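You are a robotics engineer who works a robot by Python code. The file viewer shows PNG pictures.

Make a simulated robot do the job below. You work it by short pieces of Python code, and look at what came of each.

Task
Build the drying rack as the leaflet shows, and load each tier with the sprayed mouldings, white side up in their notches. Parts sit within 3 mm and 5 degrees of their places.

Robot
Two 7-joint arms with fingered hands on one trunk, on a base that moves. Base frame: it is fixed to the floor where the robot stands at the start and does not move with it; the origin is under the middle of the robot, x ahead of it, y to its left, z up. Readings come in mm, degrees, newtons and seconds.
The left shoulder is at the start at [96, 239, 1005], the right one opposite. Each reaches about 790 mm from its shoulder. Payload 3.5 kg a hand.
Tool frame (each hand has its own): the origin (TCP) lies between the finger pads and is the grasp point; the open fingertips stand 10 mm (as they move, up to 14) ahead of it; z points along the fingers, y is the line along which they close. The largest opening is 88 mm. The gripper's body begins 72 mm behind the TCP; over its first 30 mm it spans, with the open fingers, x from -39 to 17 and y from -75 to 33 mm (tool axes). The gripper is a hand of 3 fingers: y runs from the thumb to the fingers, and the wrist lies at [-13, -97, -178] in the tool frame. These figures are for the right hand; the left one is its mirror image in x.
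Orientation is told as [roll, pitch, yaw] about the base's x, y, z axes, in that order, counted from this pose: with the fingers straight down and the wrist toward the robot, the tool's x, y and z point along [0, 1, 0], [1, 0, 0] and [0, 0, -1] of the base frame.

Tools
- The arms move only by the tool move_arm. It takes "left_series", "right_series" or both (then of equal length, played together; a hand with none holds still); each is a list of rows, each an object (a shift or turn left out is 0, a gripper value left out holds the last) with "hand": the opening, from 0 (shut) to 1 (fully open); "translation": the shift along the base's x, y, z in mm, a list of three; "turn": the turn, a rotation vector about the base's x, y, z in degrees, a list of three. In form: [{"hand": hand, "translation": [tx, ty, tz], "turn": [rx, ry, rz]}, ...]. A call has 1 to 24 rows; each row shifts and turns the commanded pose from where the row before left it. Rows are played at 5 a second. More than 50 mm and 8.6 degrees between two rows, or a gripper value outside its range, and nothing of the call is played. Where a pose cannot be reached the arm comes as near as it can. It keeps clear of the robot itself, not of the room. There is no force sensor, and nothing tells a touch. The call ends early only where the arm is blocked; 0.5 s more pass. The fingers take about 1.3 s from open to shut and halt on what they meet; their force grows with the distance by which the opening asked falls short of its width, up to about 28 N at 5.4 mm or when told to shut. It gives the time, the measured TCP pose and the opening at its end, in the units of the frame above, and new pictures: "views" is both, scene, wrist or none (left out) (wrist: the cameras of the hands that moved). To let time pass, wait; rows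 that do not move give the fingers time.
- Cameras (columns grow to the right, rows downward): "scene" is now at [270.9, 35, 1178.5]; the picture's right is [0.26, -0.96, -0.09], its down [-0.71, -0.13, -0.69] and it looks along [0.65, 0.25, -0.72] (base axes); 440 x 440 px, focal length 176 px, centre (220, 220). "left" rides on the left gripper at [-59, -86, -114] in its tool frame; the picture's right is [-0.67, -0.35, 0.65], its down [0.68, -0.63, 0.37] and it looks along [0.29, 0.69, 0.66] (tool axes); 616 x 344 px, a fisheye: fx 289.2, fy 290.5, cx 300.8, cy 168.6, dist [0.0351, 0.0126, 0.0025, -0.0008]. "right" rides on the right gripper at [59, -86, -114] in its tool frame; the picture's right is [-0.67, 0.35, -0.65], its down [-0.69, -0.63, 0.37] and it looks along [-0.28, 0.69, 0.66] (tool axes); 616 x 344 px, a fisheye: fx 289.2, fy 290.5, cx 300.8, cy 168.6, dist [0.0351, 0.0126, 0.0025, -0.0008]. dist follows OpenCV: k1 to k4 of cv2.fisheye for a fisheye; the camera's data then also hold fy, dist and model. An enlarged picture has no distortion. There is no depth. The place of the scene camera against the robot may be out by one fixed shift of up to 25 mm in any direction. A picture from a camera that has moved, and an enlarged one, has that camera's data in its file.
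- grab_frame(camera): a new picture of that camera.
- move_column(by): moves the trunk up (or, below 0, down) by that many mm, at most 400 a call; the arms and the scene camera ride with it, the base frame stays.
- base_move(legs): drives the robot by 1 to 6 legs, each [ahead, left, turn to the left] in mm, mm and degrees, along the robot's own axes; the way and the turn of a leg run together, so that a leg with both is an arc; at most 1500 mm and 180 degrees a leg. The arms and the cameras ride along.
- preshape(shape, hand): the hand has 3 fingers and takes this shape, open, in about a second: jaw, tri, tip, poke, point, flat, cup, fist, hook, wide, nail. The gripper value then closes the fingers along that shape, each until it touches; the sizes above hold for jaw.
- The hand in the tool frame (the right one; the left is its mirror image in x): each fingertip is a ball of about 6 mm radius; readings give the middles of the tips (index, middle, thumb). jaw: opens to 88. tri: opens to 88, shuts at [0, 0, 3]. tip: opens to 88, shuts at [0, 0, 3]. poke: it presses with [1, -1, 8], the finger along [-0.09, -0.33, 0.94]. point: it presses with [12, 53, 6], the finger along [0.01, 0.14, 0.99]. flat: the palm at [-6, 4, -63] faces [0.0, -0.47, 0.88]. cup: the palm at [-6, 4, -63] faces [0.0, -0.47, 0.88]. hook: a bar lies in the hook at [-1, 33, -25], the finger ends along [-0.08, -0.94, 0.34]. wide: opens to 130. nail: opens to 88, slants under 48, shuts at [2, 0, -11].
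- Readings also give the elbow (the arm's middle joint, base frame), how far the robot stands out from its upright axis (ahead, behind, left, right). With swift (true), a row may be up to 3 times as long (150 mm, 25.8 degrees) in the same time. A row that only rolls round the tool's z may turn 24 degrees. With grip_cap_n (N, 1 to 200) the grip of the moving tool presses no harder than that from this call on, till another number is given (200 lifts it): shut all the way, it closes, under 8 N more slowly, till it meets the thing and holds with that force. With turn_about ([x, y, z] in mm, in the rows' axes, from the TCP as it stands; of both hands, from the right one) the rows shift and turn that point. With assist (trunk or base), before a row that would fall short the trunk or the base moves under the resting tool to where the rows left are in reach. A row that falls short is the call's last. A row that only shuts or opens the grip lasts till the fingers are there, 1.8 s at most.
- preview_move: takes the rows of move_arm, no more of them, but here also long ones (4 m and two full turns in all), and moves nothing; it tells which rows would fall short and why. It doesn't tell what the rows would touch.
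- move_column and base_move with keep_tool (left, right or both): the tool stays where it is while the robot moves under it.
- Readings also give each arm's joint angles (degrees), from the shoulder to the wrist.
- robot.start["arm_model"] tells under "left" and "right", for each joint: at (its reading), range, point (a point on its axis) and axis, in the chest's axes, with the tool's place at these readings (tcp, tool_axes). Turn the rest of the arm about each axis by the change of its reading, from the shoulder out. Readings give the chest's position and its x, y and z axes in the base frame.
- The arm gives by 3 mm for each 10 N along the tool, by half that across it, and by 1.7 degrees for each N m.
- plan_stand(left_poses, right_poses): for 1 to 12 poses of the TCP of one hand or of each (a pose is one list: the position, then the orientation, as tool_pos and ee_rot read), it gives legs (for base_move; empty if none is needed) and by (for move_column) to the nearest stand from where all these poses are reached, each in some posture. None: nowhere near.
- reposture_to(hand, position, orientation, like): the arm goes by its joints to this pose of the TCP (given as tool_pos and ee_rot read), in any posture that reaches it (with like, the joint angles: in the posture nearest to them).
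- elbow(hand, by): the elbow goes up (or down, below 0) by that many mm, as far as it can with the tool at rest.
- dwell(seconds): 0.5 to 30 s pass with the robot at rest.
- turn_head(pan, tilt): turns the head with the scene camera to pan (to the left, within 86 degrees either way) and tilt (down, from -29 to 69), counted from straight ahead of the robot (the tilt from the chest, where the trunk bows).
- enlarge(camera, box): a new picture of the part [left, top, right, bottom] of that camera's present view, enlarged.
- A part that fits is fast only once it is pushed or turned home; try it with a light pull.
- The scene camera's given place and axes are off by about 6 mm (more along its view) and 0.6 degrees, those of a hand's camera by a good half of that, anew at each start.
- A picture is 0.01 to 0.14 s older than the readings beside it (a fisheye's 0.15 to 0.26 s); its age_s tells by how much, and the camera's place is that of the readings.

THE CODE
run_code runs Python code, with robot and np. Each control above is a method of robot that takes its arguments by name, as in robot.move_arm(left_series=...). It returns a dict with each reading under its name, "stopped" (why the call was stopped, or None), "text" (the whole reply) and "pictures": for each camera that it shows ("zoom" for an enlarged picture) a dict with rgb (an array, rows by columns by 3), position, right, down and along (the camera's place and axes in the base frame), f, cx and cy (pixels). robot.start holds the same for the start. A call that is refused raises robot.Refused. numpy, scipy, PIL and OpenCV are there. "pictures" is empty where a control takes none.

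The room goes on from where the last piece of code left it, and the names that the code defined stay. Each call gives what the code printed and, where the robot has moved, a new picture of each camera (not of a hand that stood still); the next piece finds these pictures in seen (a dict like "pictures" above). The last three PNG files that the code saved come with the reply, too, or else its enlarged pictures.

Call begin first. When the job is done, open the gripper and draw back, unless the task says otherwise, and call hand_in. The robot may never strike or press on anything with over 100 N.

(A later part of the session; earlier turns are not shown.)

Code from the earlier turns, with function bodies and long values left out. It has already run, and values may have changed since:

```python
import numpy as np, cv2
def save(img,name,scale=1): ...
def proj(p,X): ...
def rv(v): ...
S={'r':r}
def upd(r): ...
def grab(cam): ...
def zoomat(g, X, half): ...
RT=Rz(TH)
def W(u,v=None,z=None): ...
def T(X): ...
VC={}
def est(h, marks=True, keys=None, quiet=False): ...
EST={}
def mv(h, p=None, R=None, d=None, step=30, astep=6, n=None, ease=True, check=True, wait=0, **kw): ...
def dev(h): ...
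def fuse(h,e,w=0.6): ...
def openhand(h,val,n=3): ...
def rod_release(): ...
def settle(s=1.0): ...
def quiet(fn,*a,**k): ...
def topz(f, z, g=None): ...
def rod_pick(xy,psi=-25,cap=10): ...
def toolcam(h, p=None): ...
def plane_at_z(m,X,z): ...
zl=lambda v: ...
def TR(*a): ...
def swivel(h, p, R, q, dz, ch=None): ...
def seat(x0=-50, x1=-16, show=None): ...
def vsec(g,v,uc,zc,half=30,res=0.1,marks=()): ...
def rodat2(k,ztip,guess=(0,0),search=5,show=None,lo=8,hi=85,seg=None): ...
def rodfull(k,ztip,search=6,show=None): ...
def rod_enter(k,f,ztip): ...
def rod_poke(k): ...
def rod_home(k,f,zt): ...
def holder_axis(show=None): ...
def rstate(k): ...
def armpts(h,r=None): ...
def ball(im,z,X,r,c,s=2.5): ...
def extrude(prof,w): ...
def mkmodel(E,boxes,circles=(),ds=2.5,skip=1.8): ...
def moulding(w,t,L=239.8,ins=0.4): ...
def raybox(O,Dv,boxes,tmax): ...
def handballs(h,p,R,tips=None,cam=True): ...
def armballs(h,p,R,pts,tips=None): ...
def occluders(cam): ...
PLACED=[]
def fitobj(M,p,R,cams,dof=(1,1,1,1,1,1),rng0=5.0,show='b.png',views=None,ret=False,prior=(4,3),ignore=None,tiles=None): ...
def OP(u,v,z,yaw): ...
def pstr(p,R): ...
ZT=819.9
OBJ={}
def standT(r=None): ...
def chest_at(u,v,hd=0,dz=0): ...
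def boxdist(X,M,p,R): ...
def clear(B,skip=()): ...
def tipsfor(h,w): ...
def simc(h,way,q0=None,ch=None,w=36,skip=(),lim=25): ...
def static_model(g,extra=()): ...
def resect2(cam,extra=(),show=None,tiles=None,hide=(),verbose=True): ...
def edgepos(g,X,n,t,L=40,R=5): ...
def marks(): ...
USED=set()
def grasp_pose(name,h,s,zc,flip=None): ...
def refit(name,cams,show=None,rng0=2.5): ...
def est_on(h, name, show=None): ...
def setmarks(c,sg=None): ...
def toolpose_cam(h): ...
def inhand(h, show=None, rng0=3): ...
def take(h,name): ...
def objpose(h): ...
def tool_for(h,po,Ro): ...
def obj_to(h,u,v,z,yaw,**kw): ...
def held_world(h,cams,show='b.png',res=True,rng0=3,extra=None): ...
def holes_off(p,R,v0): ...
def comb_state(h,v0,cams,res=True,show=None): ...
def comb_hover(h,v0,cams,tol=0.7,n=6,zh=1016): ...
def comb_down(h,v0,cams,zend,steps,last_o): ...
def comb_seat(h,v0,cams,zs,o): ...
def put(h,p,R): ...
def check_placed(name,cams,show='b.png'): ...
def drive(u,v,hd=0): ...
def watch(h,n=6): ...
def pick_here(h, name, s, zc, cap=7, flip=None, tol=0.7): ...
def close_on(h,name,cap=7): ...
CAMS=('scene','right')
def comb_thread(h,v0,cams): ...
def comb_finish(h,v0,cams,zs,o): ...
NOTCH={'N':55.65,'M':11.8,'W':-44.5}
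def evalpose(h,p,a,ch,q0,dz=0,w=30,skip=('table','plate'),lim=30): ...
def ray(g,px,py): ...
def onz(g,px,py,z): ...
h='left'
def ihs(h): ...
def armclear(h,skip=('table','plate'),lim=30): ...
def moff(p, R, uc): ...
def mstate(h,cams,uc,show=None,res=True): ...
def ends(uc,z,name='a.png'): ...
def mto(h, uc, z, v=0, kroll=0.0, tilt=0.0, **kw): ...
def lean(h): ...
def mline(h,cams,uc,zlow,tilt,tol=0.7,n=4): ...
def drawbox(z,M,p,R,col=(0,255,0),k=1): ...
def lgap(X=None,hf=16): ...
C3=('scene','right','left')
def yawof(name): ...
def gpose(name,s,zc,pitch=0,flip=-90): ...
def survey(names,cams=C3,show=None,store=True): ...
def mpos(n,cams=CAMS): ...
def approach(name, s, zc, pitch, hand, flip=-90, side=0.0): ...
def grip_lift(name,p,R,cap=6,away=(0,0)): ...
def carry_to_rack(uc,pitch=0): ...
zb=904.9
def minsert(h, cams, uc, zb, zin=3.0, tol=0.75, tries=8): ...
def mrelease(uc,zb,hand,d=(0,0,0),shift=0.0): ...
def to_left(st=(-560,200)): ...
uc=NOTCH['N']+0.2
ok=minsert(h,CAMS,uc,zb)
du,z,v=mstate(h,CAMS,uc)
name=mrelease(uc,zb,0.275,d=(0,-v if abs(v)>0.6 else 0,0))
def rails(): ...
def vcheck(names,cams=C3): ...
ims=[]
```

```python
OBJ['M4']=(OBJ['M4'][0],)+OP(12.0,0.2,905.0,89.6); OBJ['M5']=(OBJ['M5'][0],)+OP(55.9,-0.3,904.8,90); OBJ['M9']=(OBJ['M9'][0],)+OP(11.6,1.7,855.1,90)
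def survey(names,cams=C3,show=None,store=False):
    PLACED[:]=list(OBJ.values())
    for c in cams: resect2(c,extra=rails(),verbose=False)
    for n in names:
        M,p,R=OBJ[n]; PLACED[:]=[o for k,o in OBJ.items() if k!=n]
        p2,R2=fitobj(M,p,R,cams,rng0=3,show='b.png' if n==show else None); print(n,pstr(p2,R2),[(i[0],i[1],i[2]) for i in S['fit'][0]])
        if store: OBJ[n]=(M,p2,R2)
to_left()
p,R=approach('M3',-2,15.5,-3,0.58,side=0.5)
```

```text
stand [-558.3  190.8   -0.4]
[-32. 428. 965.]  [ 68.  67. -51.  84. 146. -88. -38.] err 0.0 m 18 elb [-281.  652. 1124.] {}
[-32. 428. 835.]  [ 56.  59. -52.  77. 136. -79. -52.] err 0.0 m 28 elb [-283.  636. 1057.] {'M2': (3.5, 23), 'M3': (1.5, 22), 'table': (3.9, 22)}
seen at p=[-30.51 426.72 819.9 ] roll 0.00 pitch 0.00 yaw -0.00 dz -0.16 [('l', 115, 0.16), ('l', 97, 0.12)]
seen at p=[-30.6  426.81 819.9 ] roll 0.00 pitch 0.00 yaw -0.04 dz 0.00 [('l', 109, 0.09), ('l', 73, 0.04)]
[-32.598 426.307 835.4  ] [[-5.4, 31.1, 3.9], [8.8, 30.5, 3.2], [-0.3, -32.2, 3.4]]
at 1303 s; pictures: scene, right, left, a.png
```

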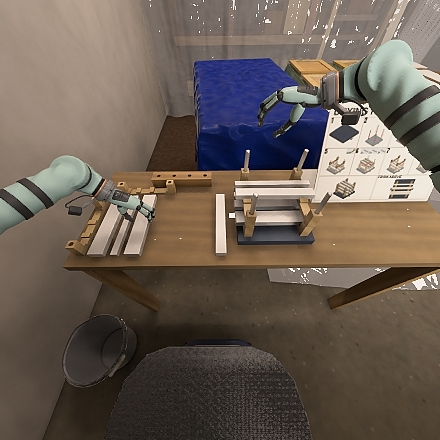

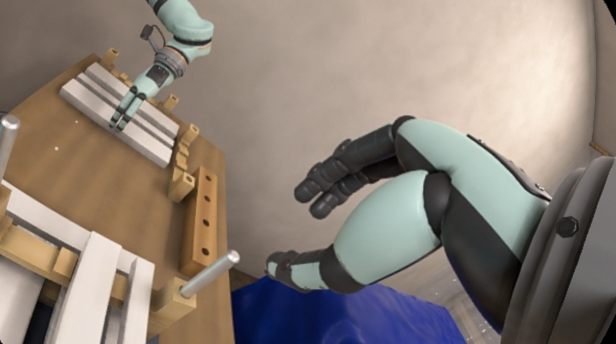

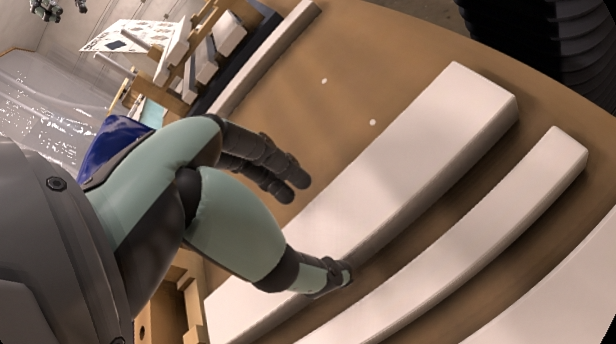

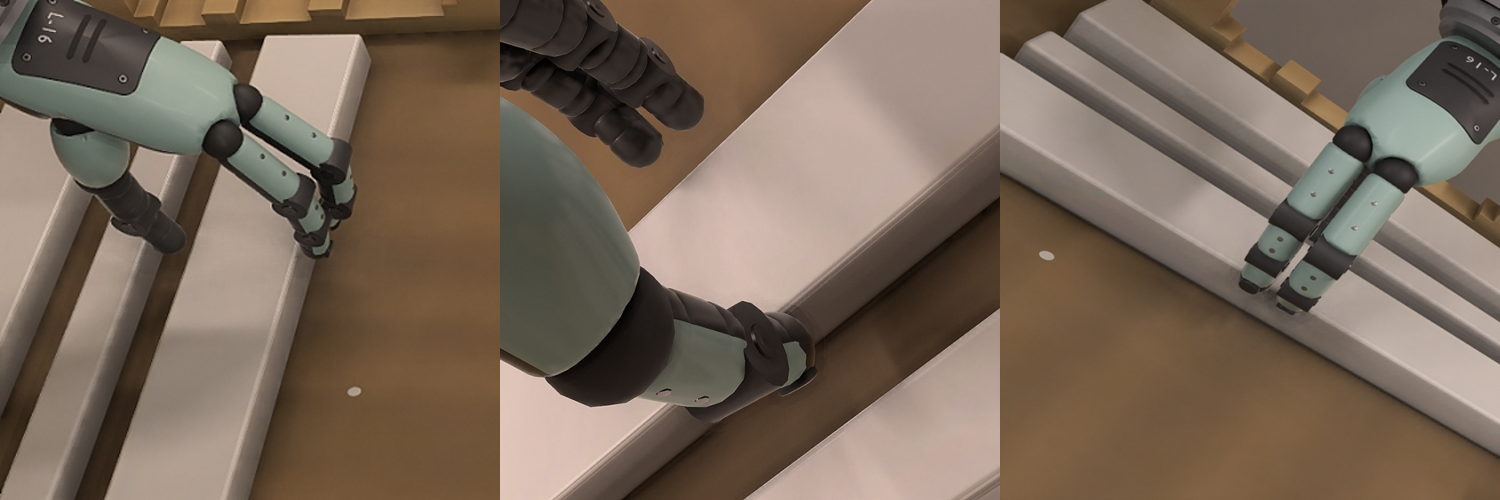

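```python
grip_lift('M3',p,R,7,(-5,0))
uc=NOTCH['W']; carry_to_rack(uc,-3)
mstate(h,CAMS,uc,show='b.png',res='v')
p,R=EST[h]; simc(h,[(T(p)-[0,0,70],(R,)),(T(p)-[0,0,137],(R,))],w=42,skip=('table','plate'),lim=40)
```

```text
(array([-0.1, -1. , -0.3]), array([-0.1 ,  0.  , -0.25]))
closed 39.9 [[-5.1, 23.5, 4.4], [8.4, 25.2, 2.1], [0.0, -28.5, 1.8]]
((array([ 0.72, -1.32, -2.25]), array([ 0.63,  0.08, -0.42])), [('l', 97, 0.05), ('l', 54, 0.05)])
t=1308.9 p [ 2.77 -2.77 13.25] rpy(world) [0.59 0.46 0.49] [('l', 99, 0.07), ('l', 58, 0.04)] tips [[-5.1, 23.5, 4.4], [8.4, 25.2, 2.1], [0.0, -28.5, 1.8]]
t=1311.6 p [ 3.08 -2.99 12.99] rpy(world) [0.73 0.5  0.06] [('l', 98, 0.07), ('l', 55, 0.07)] tips [[-5.1, 23.5, 4.4], [8.4, 25.2, 2.1], [0.0, -28.5, 1.8]]
t=1320.5 p [ 2.87 -2.86 13.55] rpy(world) [ 0.11  0.84 90.29] [('l', 98, 0.05), ('l', 53, 0.09)] tips [[-5.1, 23.5, 4.4], [8.8, 23.5, 2.5], [-0.3, -28.5, 1.7]]
stand [-548.2 -133.4    0.3]
t=1324.9 p [ 3.   -3.   13.45] rpy(world) [ 0.14  0.82 90.12] [('l', 99, 0.09), ('l', 55, 0.05)] tips [[-5.1, 23.5, 4.4], [8.8, 23.5, 2.5], [-0.3, -28.5, 1.7]]
t=1326.4 p [ 2.76 -2.95 13.67] rpy(world) [ 0.23 -0.12 90.06] [('l', 99, 0.07), ('l', 53, 0.05)] tips [[-5.1, 23.5, 4.4], [8.8, 23.5, 2.5], [-0.3, -28.5, 1.7]] [ 0.9 -3.  -0.3]
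t=1326.4 stopped=None base=[151.4, -54.4, 8.3] chest=[165.8, -50.8, 1145.4]
 left pos=[633.3, 146.2, 1058.2] rot=[0.5, -2.8, 7.9] w=39.2 q=[103.6, 65.3, -77.5, 120.0, 94.4, -93.8, 109.9] elbow=[390.3, 397.0, 1245.1]
resect2 scene [ 0.11 -0.09  0.65 -0.05 -0.    0.04] [('s', 90, 0.14), ('s', 76, 0.17), ('s', 312, 0.14), ('s', 189, 0.12), ('s', 361, 0.12)]
resect2 right [-0.2   1.07  0.07  0.01  0.    0.04] [('r', 253, 0.08), ('r', 426, 0.13), ('r', 301, 0.08), ('r', 464, 0.14), ('r', 371, 0.11)]
t=1326 du(L,R) [-1.46 -0.5 ] z [1045.59 1046.29] v -0.30 roll -0.1 [('s', 74, 0.07), ('s', 91, 0.06), ('r', 93, 0.06), ('r', 86, 0.05)] {}
[-42.  -3. 989.]  [ 95.  62. -81. 121.  82. -90. 113.] err 0.0 m 23 elb [-234.  278. 1206.] {}
[-42.  -3. 922.]  [ 87.  59. -84. 119.  70. -87. 116.] err 0.0 m 24 elb [-227.  274. 1165.] {'M4': (3.1, 1), 'FL': (38.1, 38), 'FR': (38.1, 41), 'M6': (37.2, 22)}
at 1326 s; pictures: scene, right, left, b.png
```

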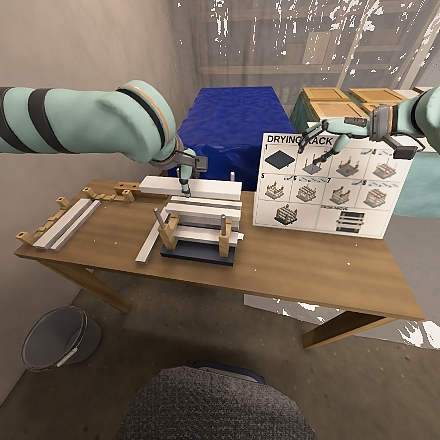

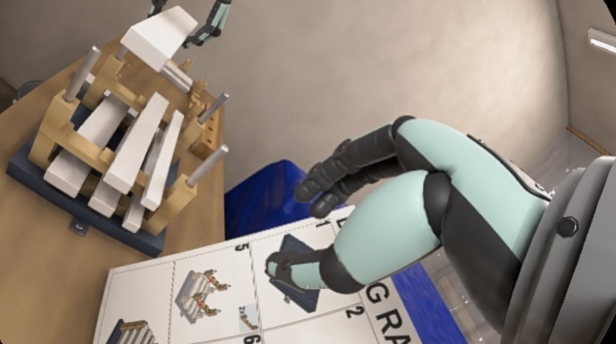

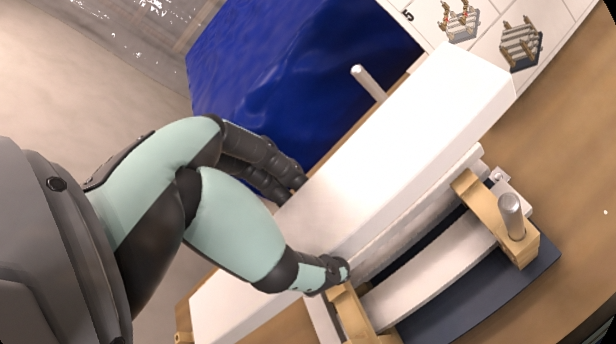

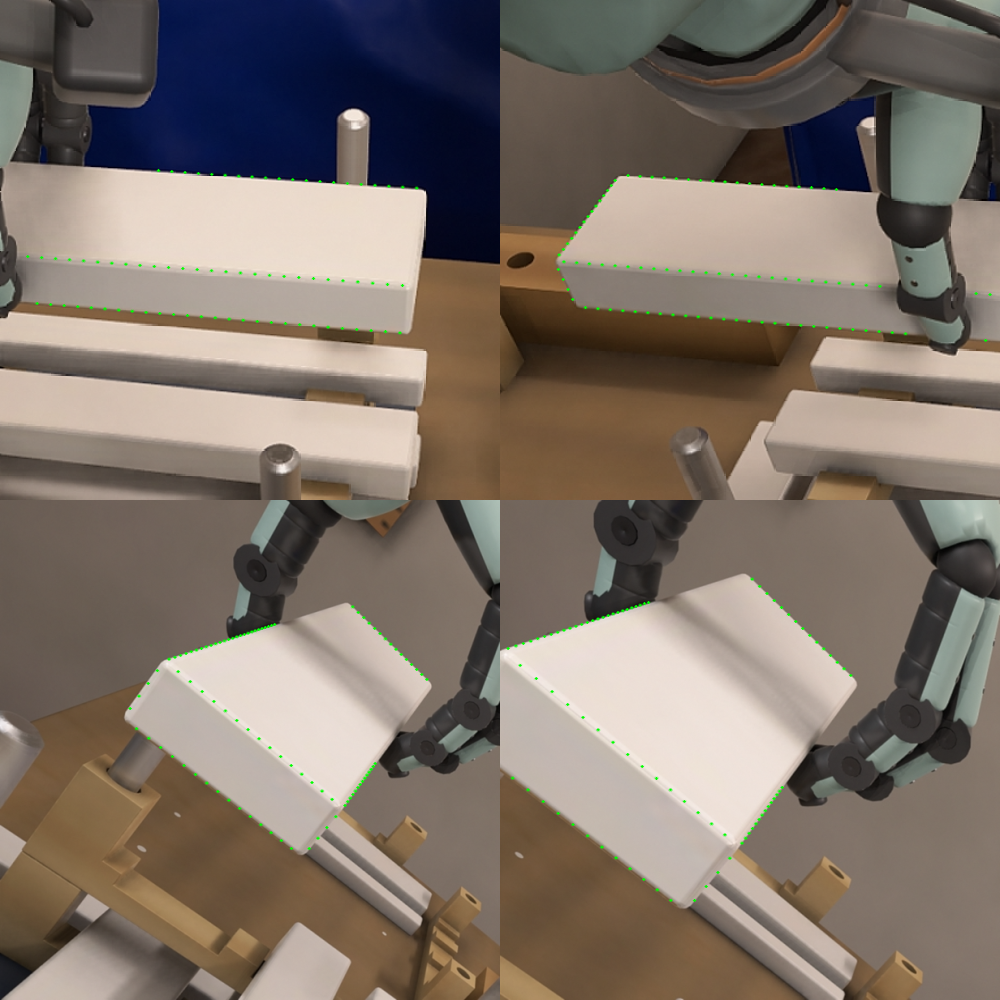

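```python
mv(h,R=RT@rv([0,-2.8,0])@RT.T@EST[h][1],n=3); print(lean(h))
mto(h,uc+2,985,step=12,astep=1.5,wait=0.6); mstate(h,CAMS,uc)
mto(h,uc,zb+25,step=8,astep=1.5,wait=0.6); mstate(h,CAMS,uc); mstate(h,C3,uc,res='v',show='b.png'); print(lean(h))
```

```text
[ 0.9 -5.8 -0.3]
t=1330 du(L,R) [3.23 2.7 ] z [984.14 984.11] v -0.78 roll -3.4 [('s', 56, 0.14), ('s', 45, 0.13), ('r', 90, 0.05), ('r', 72, 0.03)] {}
t=1332 du(L,R) [1.07 0.51] z [929.48 929.63] v 0.72 roll -2.9 [('s', 39, 0.07), ('s', 12, 0.13), ('r', 77, 0.05), ('r', 52, 0.02)] {'M4': (18.3, 0)}
resect2 scene [ 0.44 -0.03  0.42 -0.06 -0.01  0.02] [('s', 10, 0.31), ('s', 121, 0.2), ('s', 141, 0.16), ('s', 154, 0.09), ('s', 243, 0.1)]
resect2 right [-0.11  0.81  0.01  0.02  0.01  0.04] [('r', 245, 0.08), ('r', 429, 0.12), ('r', 159, 0.1), ('r', 322, 0.15), ('r', 270, 0.13)]
resect2 left [-0.71  0.02 -0.11  0.08  0.03 -0.09] [('l', 96, 0.08), ('l', 472, 0.38), ('l', 188, 0.12)]
t=1332 du(L,R) [0.84 0.47] z [929.39 930.33] v 1.04 roll -2.0 [('s', 37, 0.33), ('s', 11, 0.14), ('r', 90, 0.06), ('r', 53, 0.02), ('l', 76, 0.19), ('l', 54, 0.13)] {'M4': (18.3, 0)}
[ 1.1 -5.8 -0.4]
at 1332 s; pictures: scene, left, b.png
```

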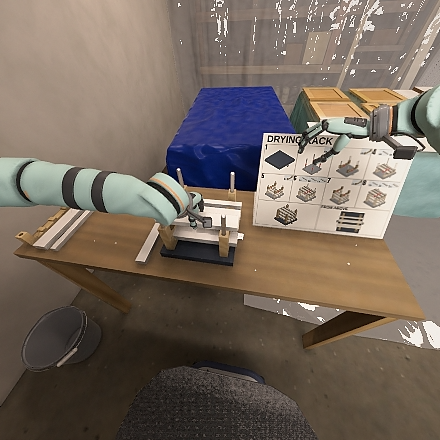

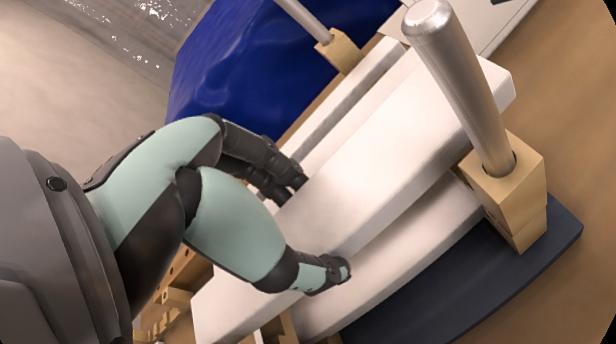

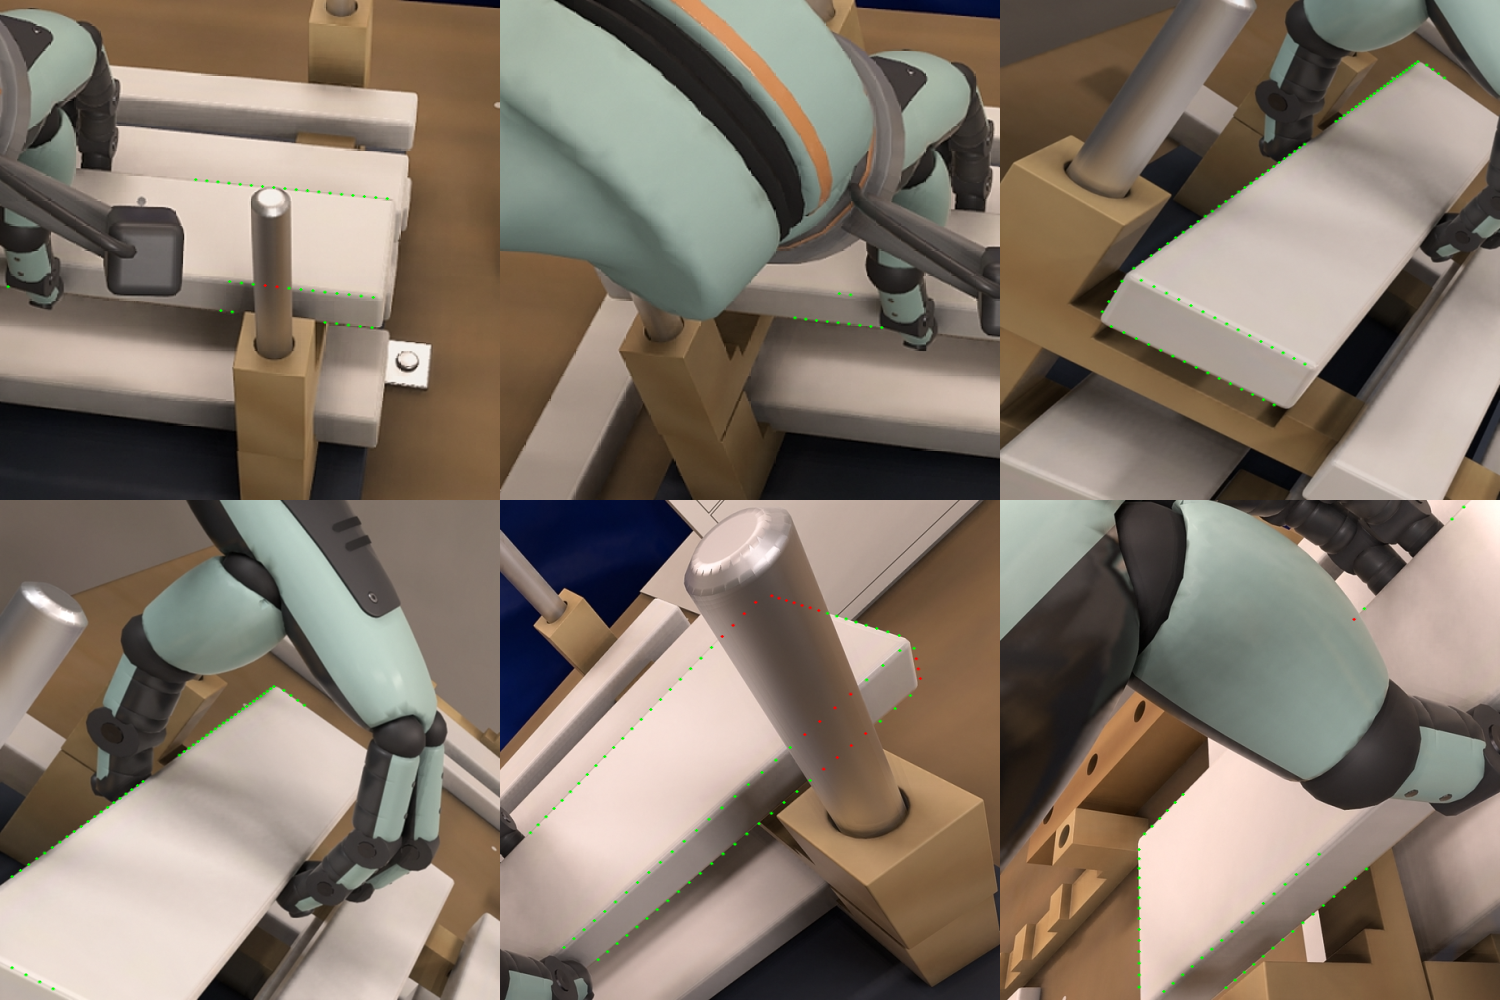

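```python
ok=minsert(h,C3,uc,zb,zin=3.8); print(ok,lean(h),dev(h))
save(np.hstack([lgap((uc-22,84,zb+7),20),cv2.resize(zoomat(grab('right'),W(uc,-90,zb+7),35)['rgb'],(500,500)),cv2.resize(zoomat(grab('right'),W(uc+30,0,zb+13),30)['rgb'],(500,500))]),'a.png')
```

```text
t=1334 du(L,R) [-1.56 -0.88] z [915.87 915.22] v 1.00 roll -2.6 [('s', 36, 0.07), ('s', 6, 0.07), ('r', 86, 0.07), ('r', 46, 0.04), ('l', 78, 0.08), ('l', 39, 0.07)] {'M4': (9.8, 0)}
t=1335 du(L,R) [-0.03  0.7 ] z [913.17 914.04] v -0.64 roll -2.8 [('s', 35, 0.14), ('s', 9, 0.14), ('r', 84, 0.08), ('r', 40, 0.04), ('l', 72, 0.12), ('l', 51, 0.07)] {'M4': (8.3, 0)}
t=1336 du(L,R) [-0.25  0.41] z [908.16 908.58] v -0.46 roll -2.6 [('s', 34, 0.25), ('s', 5, 0.46), ('r', 84, 0.09), ('r', 42, 0.02), ('l', 74, 0.07), ('l', 40, 0.07)] {'M4': (7.0, 1)}
True [ 1.2 -5.8 -0.5] (array([0.4, 1.3, 0. ]), array([-0.11,  0.16,  0.23]))
at 1336 s; pictures: scene, left, a.png
```

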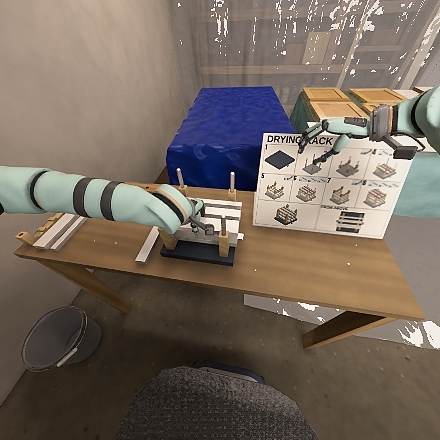

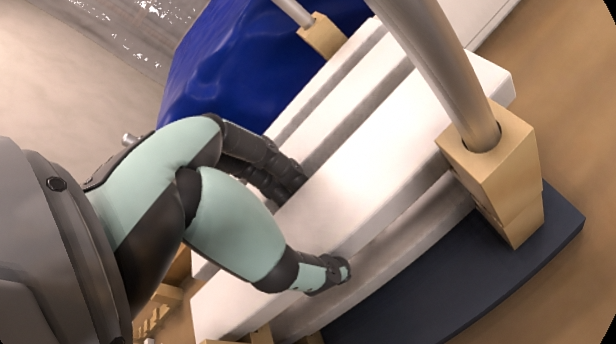

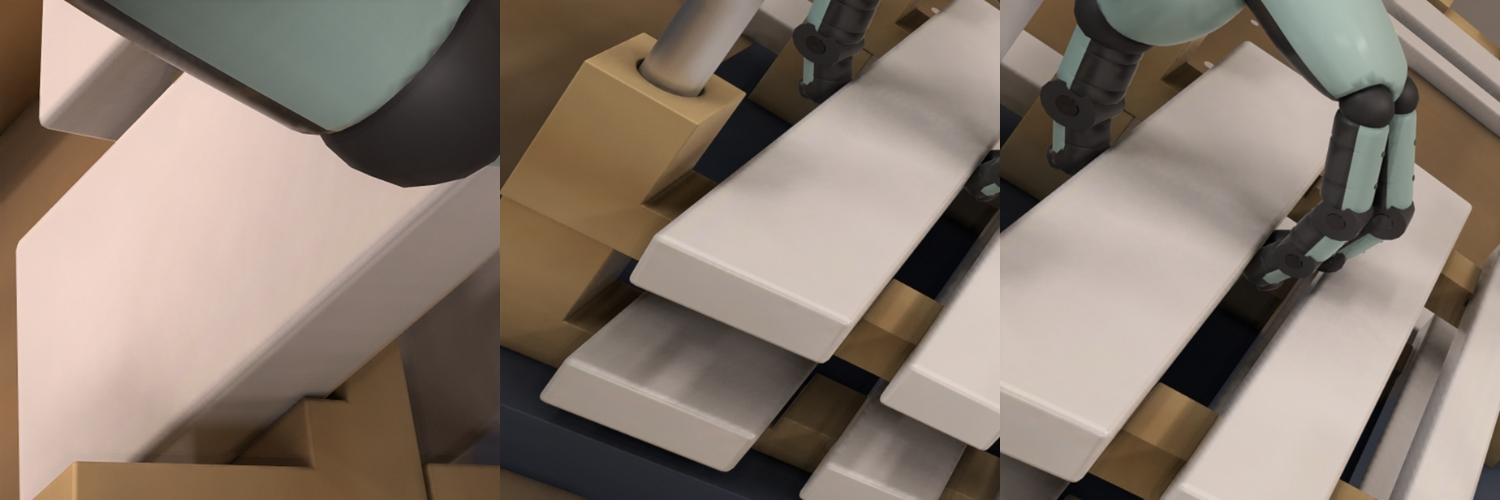

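```python
name=mrelease(uc,zb,0.54,d=(0,0.3,-0.6),shift=-1.0)
survey(('C','D','M4','M5',name),show=name)
```

```text
[[-4.9, 28.9, 4.5], [9.3, 30.6, 3.9], [-0.3, -31.1, 3.5]] (array([1. , 1.6, 1.1]), array([-0.11,  0.06,  0.22]))
C p=[ -0.08 -84.95 893.96] roll 0.21 pitch -0.04 yaw -0.10 [('s', 85, 0.1), ('s', 94, 0.19), ('r', 118, 0.07), ('r', 126, 0.14), ('l', 63, 0.1), ('l', 76, 0.07)]
D p=[  0.31  85.66 893.87] roll 0.38 pitch -0.04 yaw -0.02 [('s', 166, 0.17), ('s', 186, 0.15), ('r', 107, 0.08), ('r', 146, 0.15), ('l', 70, 0.09)]
M4 p=[ 13.32  -0.36 904.9 ] roll 0.40 pitch -0.04 yaw 89.91 [('s', 98, 0.07), ('s', 118, 0.08), ('r', 80, 0.06), ('r', 46, 0.09), ('l', 100, 0.09), ('l', 97, 0.05)]
M5 p=[ 56.23  -0.64 904.44] roll 0.25 pitch -0.18 yaw 89.99 [('s', 106, 0.08), ('s', 115, 0.12), ('r', 151, 0.05), ('r', 138, 0.05), ('l', 96, 0.11), ('l', 53, 0.12)]
M3 p=[-43.15  -0.78 905.22] roll 0.35 pitch -0.31 yaw 90.00 [('s', 86, 0.05), ('s', 106, 0.23), ('r', 125, 0.16), ('r', 111, 0.24), ('l', 40, 0.06), ('l', 42, 0.05)]
at 1346 s; pictures: scene, left, b.png
```

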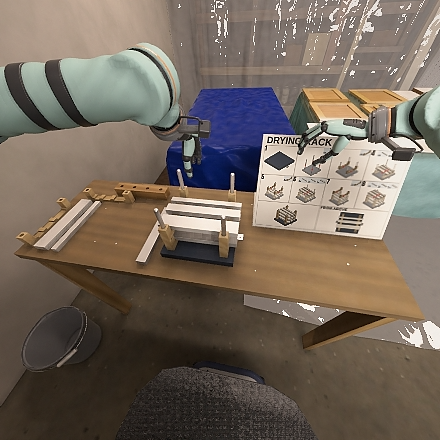

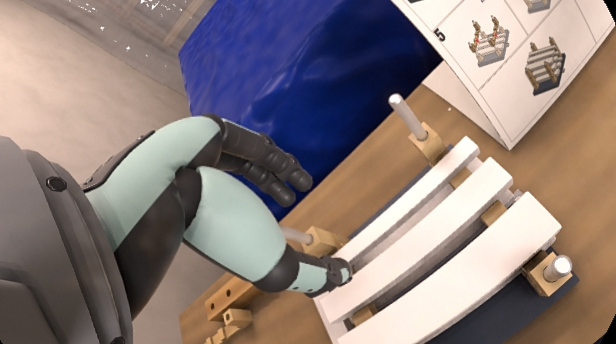

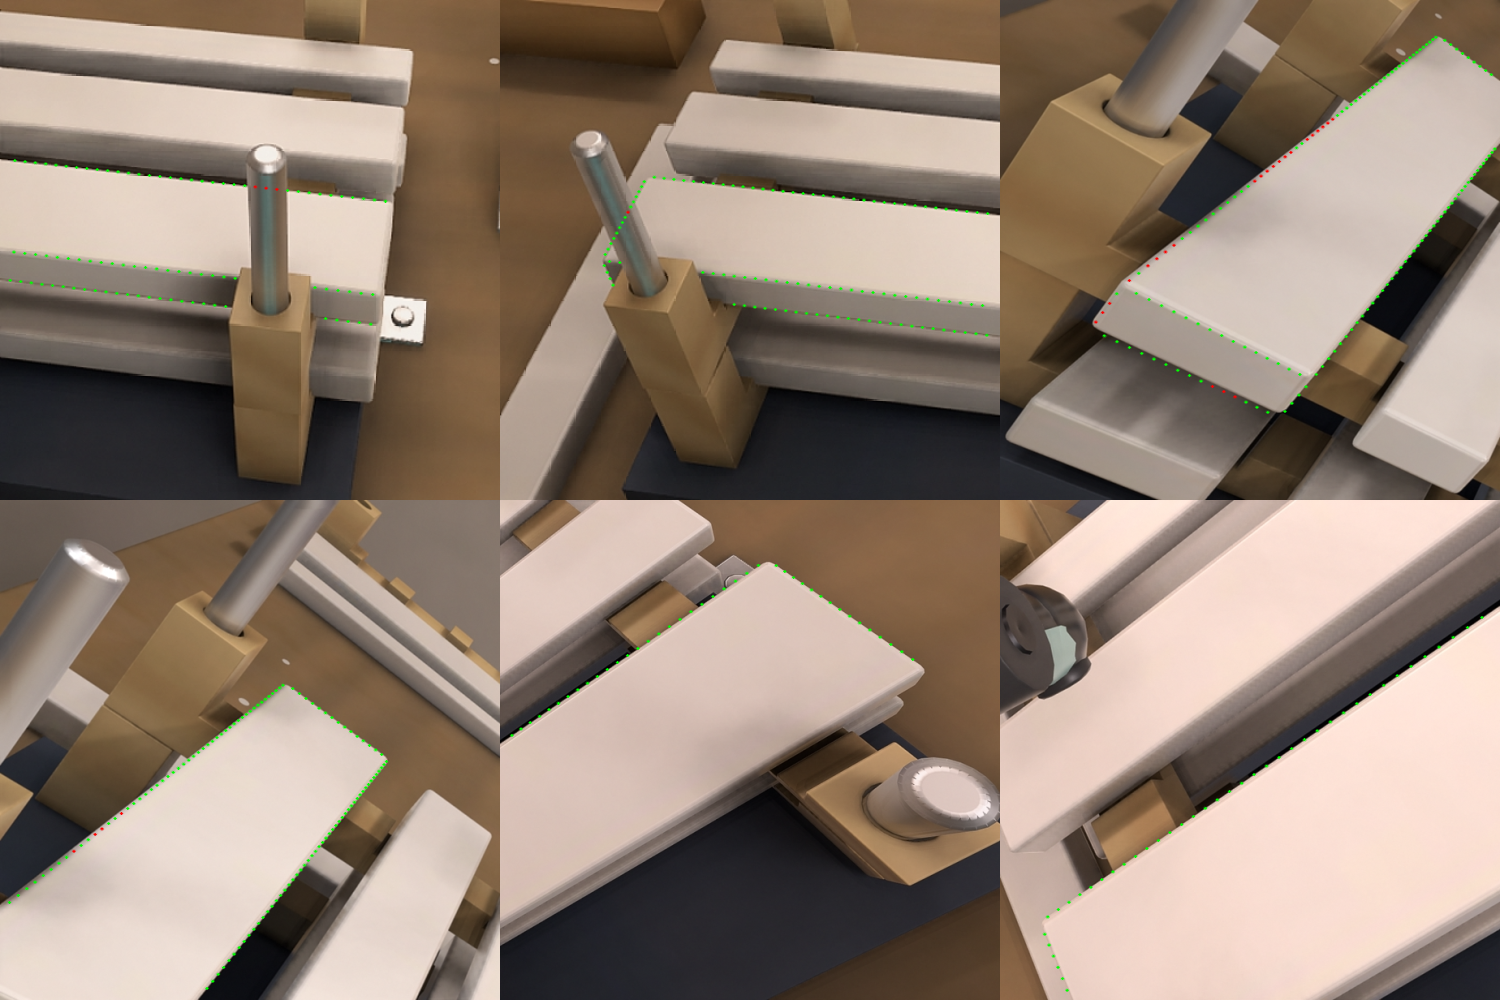

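```python
OBJ['M4']=(OBJ['M4'][0],)+OP(13.2,-0.2,904.95,89.9); OBJ['M3']=(OBJ['M3'][0],)+OP(-43.4,-0.6,905.1,90)
to_left((-560,250))
p,R=approach('M2',-1.5,13.0,2,0.31,side=0.7)
```

```text
stand [-558.4  252.9   -0.7]
[-31. 481. 963.]  [ 68.  66. -51.  85. 140. -90. -33.] err 0.0 m 24 elb [-273.  704. 1125.] {}
[-31. 481. 833.]  [ 56.  57. -52.  78. 129. -80. -46.] err 0.0 m 35 elb [-278.  689. 1057.] {'M1': (1.9, 24), 'M2': (2.2, 11), 'table': (2.3, 0)}
seen at p=[-29.26 480.32 819.9 ] roll 0.00 pitch 0.00 yaw -0.01 dz 0.35 [('l', 100, 0.07), ('l', 106, 0.02)]
seen at p=[-28.99 480.54 819.9 ] roll 0.00 pitch 0.00 yaw -0.16 dz 0.33 [('l', 102, 0.11), ('l', 67, 0.07)]
[-30.496 479.848 832.9  ] [[-5.9, 19.6, 2.4], [8.3, 18.5, 3.8], [0.4, -20.2, 2.1]]
at 1361 s; pictures: scene, right, left, a.png
```

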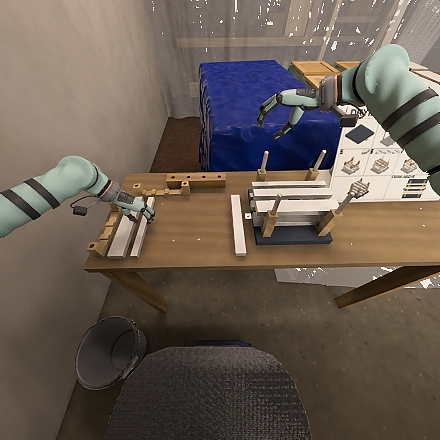

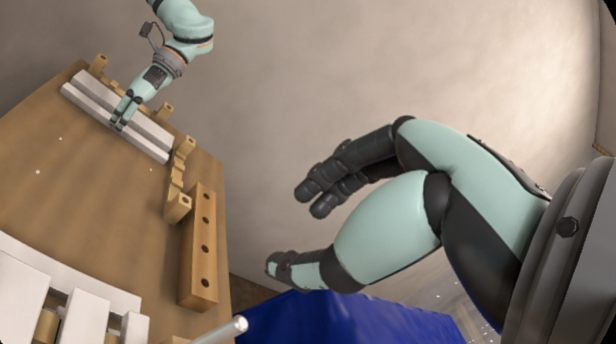

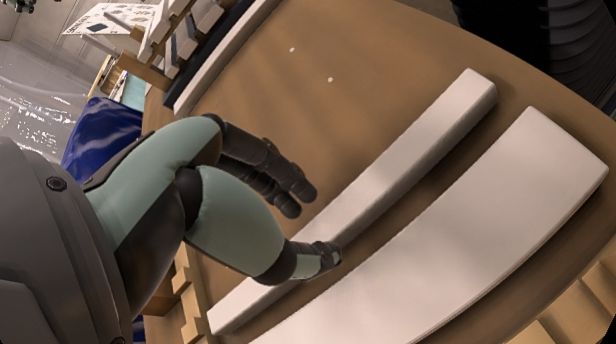

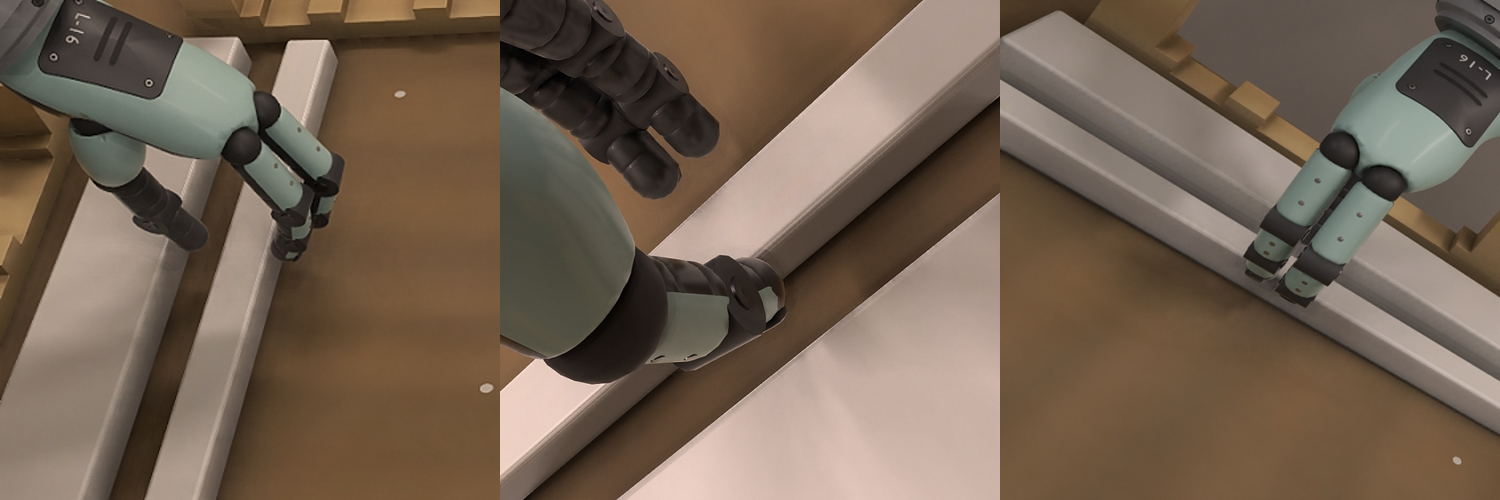

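```python
def shift_part(name,p,R,u,v,cap,hand):
    mv(h,p,R,step=4,wait=0.6); d=dev(h); print(d)
    if d[0][2]>2.2: raise RuntimeError('hand stands high')
    close_on(h,name,cap); z0=T(EST[h][0])[2]
    mv(h,d=[0,0,12],step=3,wait=0.6); print(ihs(h))
    q=T(objpose(h)[0]); mv(h,d=[u-q[0],v-q[1],0],step=15,wait=0.5); print(ihs(h)); fuse(h,est(h,marks=False,quiet=True),0.5)
    mv(h,d=[0,0,z0+0.2-T(EST[h][0])[2]],step=3,wait=0.5); print(ihs(h))
    po,Ro=objpose(h); y=np.degrees(np.arctan2(*(RT.T@Ro[:,0])[[1,0]])); q=T(po)
    upd(robot.move_arm(**{h+'_series':[{'hand':hand}]})); settle(0.6)
    put(h,*OP(q[0],q[1],ZT,y)); USED.discard(name)
    mv(h,d=[0,0,20],step=5); mv(h,d=[0,0,60],step=20,wait=0.6); pick_here(h,name,0,12,flip=-90)
shift_part('M2',p,R,-30,260,6,0.33)
p,R=approach('M1',-2,14,0,0.58,side=1.0)
```

```text
(array([-1.5,  1.3,  0.6]), array([ 0.3 ,  0.2 , -0.12]))
closed 16.3 [[-4.5, 14.1, 2.6], [9.0, 13.2, 3.2], [-0.6, -13.7, 1.9]]
((array([-0.93,  1.43,  1.02]), array([ 0.84,  0.76, -1.47])), [('l', 91, 0.03), ('l', 57, 0.09)])
t=1366.3 p [ 0.68  0.93 14.12] rpy(world) [ 1.4  -0.68  1.42] [('l', 89, 0.03), ('l', 54, 0.1)] tips [[-4.5, 14.1, 2.6], [9.0, 13.2, 3.2], [-0.6, -14.7, 1.4]]
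t=1371.0 p [ 1.44  0.39 13.9 ] rpy(world) [ 1.27 -2.1  -0.03] [('l', 90, 0.03), ('l', 53, 0.07)] tips [[-4.5, 14.1, 2.6], [7.9, 13.6, 2.9], [0.4, -14.9, 1.4]]
t=1372.8 p [ 0.33 -0.56 12.8 ] rpy(world) [ 2.18 -1.65  0.73] [('l', 90, 0.04), ('l', 50, 0.09)] tips [[-4.5, 14.1, 2.6], [7.9, 13.6, 2.9], [-2.2, -14.5, 2.0]]
seen at p=[-30.31 258.79 819.9 ] roll 0.00 pitch 0.00 yaw 1.43 dz 1.54 [('l', 101, 0.09), ('l', 86, 0.05)]
[-32. 535. 964.]  [ 64.  69. -47.  80. 146. -95. -39.] err 0.0 m 17 elb [-292.  721. 1124.] {}
[-32. 535. 834.]  [ 53.  60. -48.  73. 135. -85. -53.] err 0.0 m 28 elb [-294.  704. 1057.] {'E': (3.6, 23), 'M1': (1.7, 11), 'table': (4.0, 11)}
seen at p=[-29.05 533.9  819.9 ] roll 0.00 pitch 0.00 yaw 0.18 dz -0.70 [('l', 114, 0.14), ('l', 89, 0.12)]
seen at p=[-30.62 534.94 819.9 ] roll 0.00 pitch 0.00 yaw -0.01 dz -0.33 [('l', 110, 0.16), ('l', 74, 0.07)]
[-32.62  533.937 833.9  ] [[-4.5, 30.8, 3.0], [9.3, 31.1, 2.7], [0.2, -32.2, 2.4]]
at 1388 s; pictures: scene, left, a.png
```

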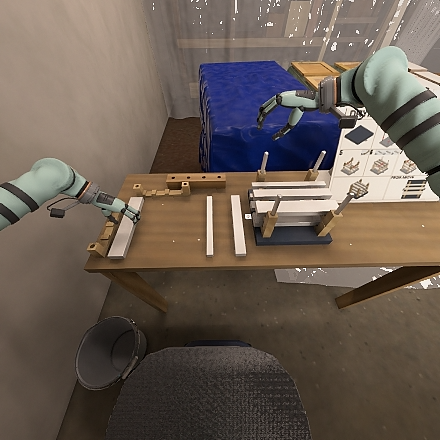

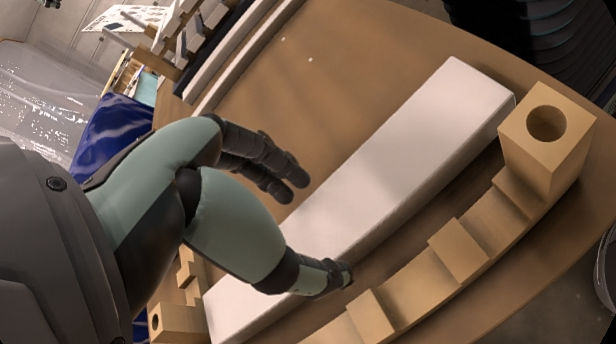

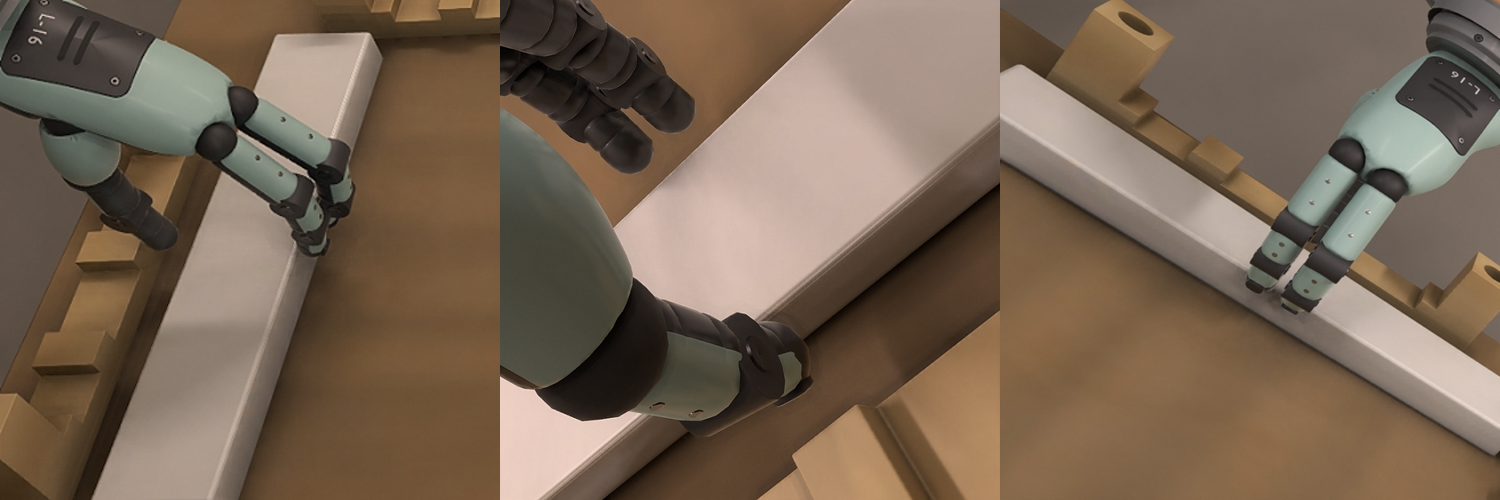

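```python
shift_part('M1',p,R,-30,350,7,0.60)
mv(h,(30,400,1000),(-45,),step=25); mv(h,(80,430,1000),(0,),step=25,wait=0.7); fuse(h,est(h,marks=False,quiet=True),0.6)
upd(robot.move_arm(left_series=[{'hand':0.37}],grip_cap_n=200)); settle(0.5)
pick_here(h,'F',10,11.5)
for c in C3: VC.pop(c,None)
for n in ('E','M1','M2'):
    p,R=refit(n,('scene',),rng0=4); print(n,pstr(p,R),S['fit'][0],'was',pstr(*OBJ[n][1:]))
z=zoomat(grab('left'),W(140,420,850),70); z2=zoomat(grab('scene'),W(140,420,850),70)
for q in (z,z2): print(proj(q,W(np.array([[148,430,860.],[192,430,860.],[148,430,820.]]))).round())
save(np.hstack([cv2.resize(z['rgb'],(616,616)),cv2.resize(z2['rgb'],(616,616))]),'a.png'); print(z['rgb'].shape,z2['rgb'].shape)
```

```text
(array([-0.1,  0.4, -0.8]), array([ 0.  , -0.2 ,  0.22]))
closed 40.5 [[-5.4, 25.6, 3.0], [9.6, 25.8, 3.1], [-0.4, -26.7, 2.3]]
((array([ 0.75,  0.71, -1.01]), array([ 0.61, -0.27,  0.05])), [('l', 93, 0.05), ('l', 56, 0.04)])
t=1393.9 p [ 3.32 -0.69 13.3 ] rpy(world) [ 1.07 -0.67  0.69] [('l', 98, 0.07), ('l', 60, 0.04)] tips [[-5.0, 25.8, 3.8], [10.4, 26.4, 2.8], [-0.4, -26.7, 2.3]]
t=1398.1 p [ 3.06 -1.44 12.7 ] rpy(world) [ 1.45  1.14 -0.08] [('l', 99, 0.03), ('l', 51, 0.17)] tips [[-4.8, 26.4, 3.2], [8.9, 26.1, 4.4], [-0.2, -27.6, 3.1]]
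t=1400.1 p [ 2.83 -0.61 13.71] rpy(world) [ 0.89  0.24 -0.19] [('l', 97, 0.05), ('l', 61, 0.04)] tips [[-4.8, 26.4, 3.2], [8.9, 26.1, 4.4], [-0.2, -27.6, 3.1]]
seen at p=[-30.35 350.1  819.9 ] roll 0.00 pitch 0.00 yaw 1.08 dz -1.23 [('l', 113, 0.14), ('l', 78, 0.09)]
seen at p=[118.38 439.47 819.9 ] roll 0.00 pitch 0.00 yaw 92.28 dz -0.23 [('l', 175, 0.07), ('l', 160, 0.14)]
E p=[-45.11 590.04 819.9 ] roll 0.00 pitch 0.00 yaw -178.46 [('s', 291, 0.12), ('s', 302, 0.11)] was p=[-45.19 590.91 819.9 ] roll 0.00 pitch 0.00 yaw -178.46
M1 p=[-30.39 349.85 819.9 ] roll 0.00 pitch 0.00 yaw 0.87 [('s', 159, 0.14), ('s', 149, 0.19)] was p=[-30.35 350.1  819.9 ] roll 0.00 pitch 0.00 yaw 1.08
M2 p=[-30.14 260.72 819.9 ] roll 0.00 pitch 0.00 yaw 1.27 [('s', 54, 0.12), ('s', 49, 0.11)] was p=[-30.31 258.79 819.9 ] roll 0.00 pitch 0.00 yaw 1.43
[[210. 279.]
 [128. 165.]
 [281. 320.]]
[[199. 196.]
 [213. 144.]
 [218. 251.]]
(616, 616, 3) (440, 440, 3)
at 1412 s; pictures: scene, left, a.png
```

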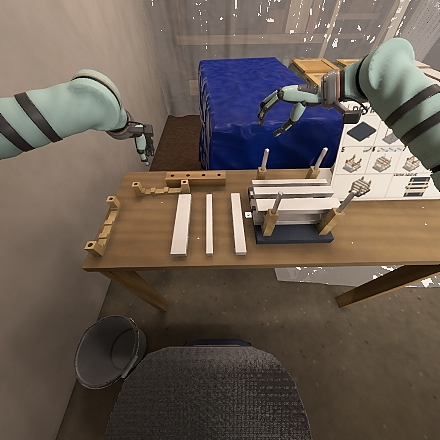

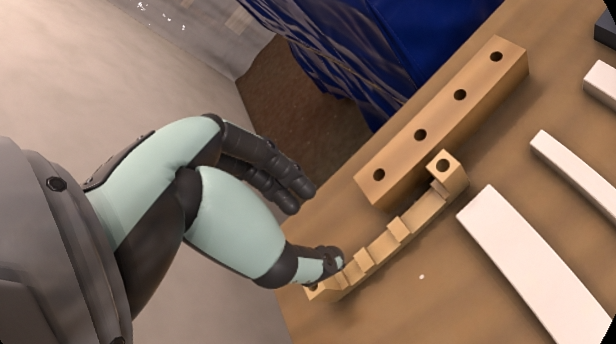

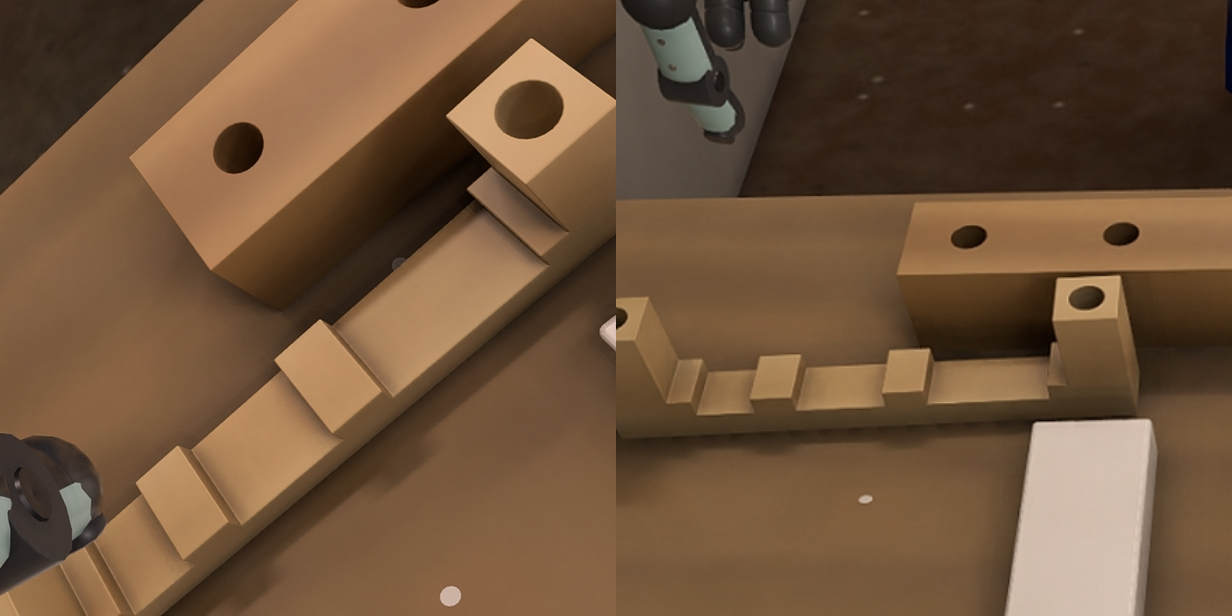

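```python
OBJ['M2']=(OBJ['M2'][0],)+OP(-30.2,260,ZT,1.3)
p,R=approach('F',12,11.5,0,0.36,flip=0)
print(armclear(h,skip=('table',)))
```

```text
[118. 451. 961.]  [ 84.  52. -68.  76.  82. -75.  72.] err 0.0 m 68 elb [-211.  630. 1143.] {}
[118. 451. 831.]  [ 74.  45. -72.  68.  67. -61.  71.] err 0.0 m 66 elb [-213.  613. 1077.] {'block': (6.6, 5), 'F': (2.1, 11), 'table': (1.5, 22)}
seen at p=[119.49 439.11 819.9 ] roll 0.00 pitch 0.00 yaw 92.35 dz 0.77 [('l', 193, 0.12), ('l', 219, 0.14)]
seen at p=[117.43 440.57 819.9 ] roll 0.00 pitch 0.00 yaw 92.37 dz -0.12 [('l', 220, 0.13), ('l', 117, 0.09)]
[116.936 452.56  831.4  ] [[-4.8, 21.9, 3.4], [8.8, 21.8, 3.4], [0.0, -21.9, 2.1]]
{'block': (9.1, 4), 'F': (6.3, 11)}
at 1418 s; pictures: scene, left, a.png
```

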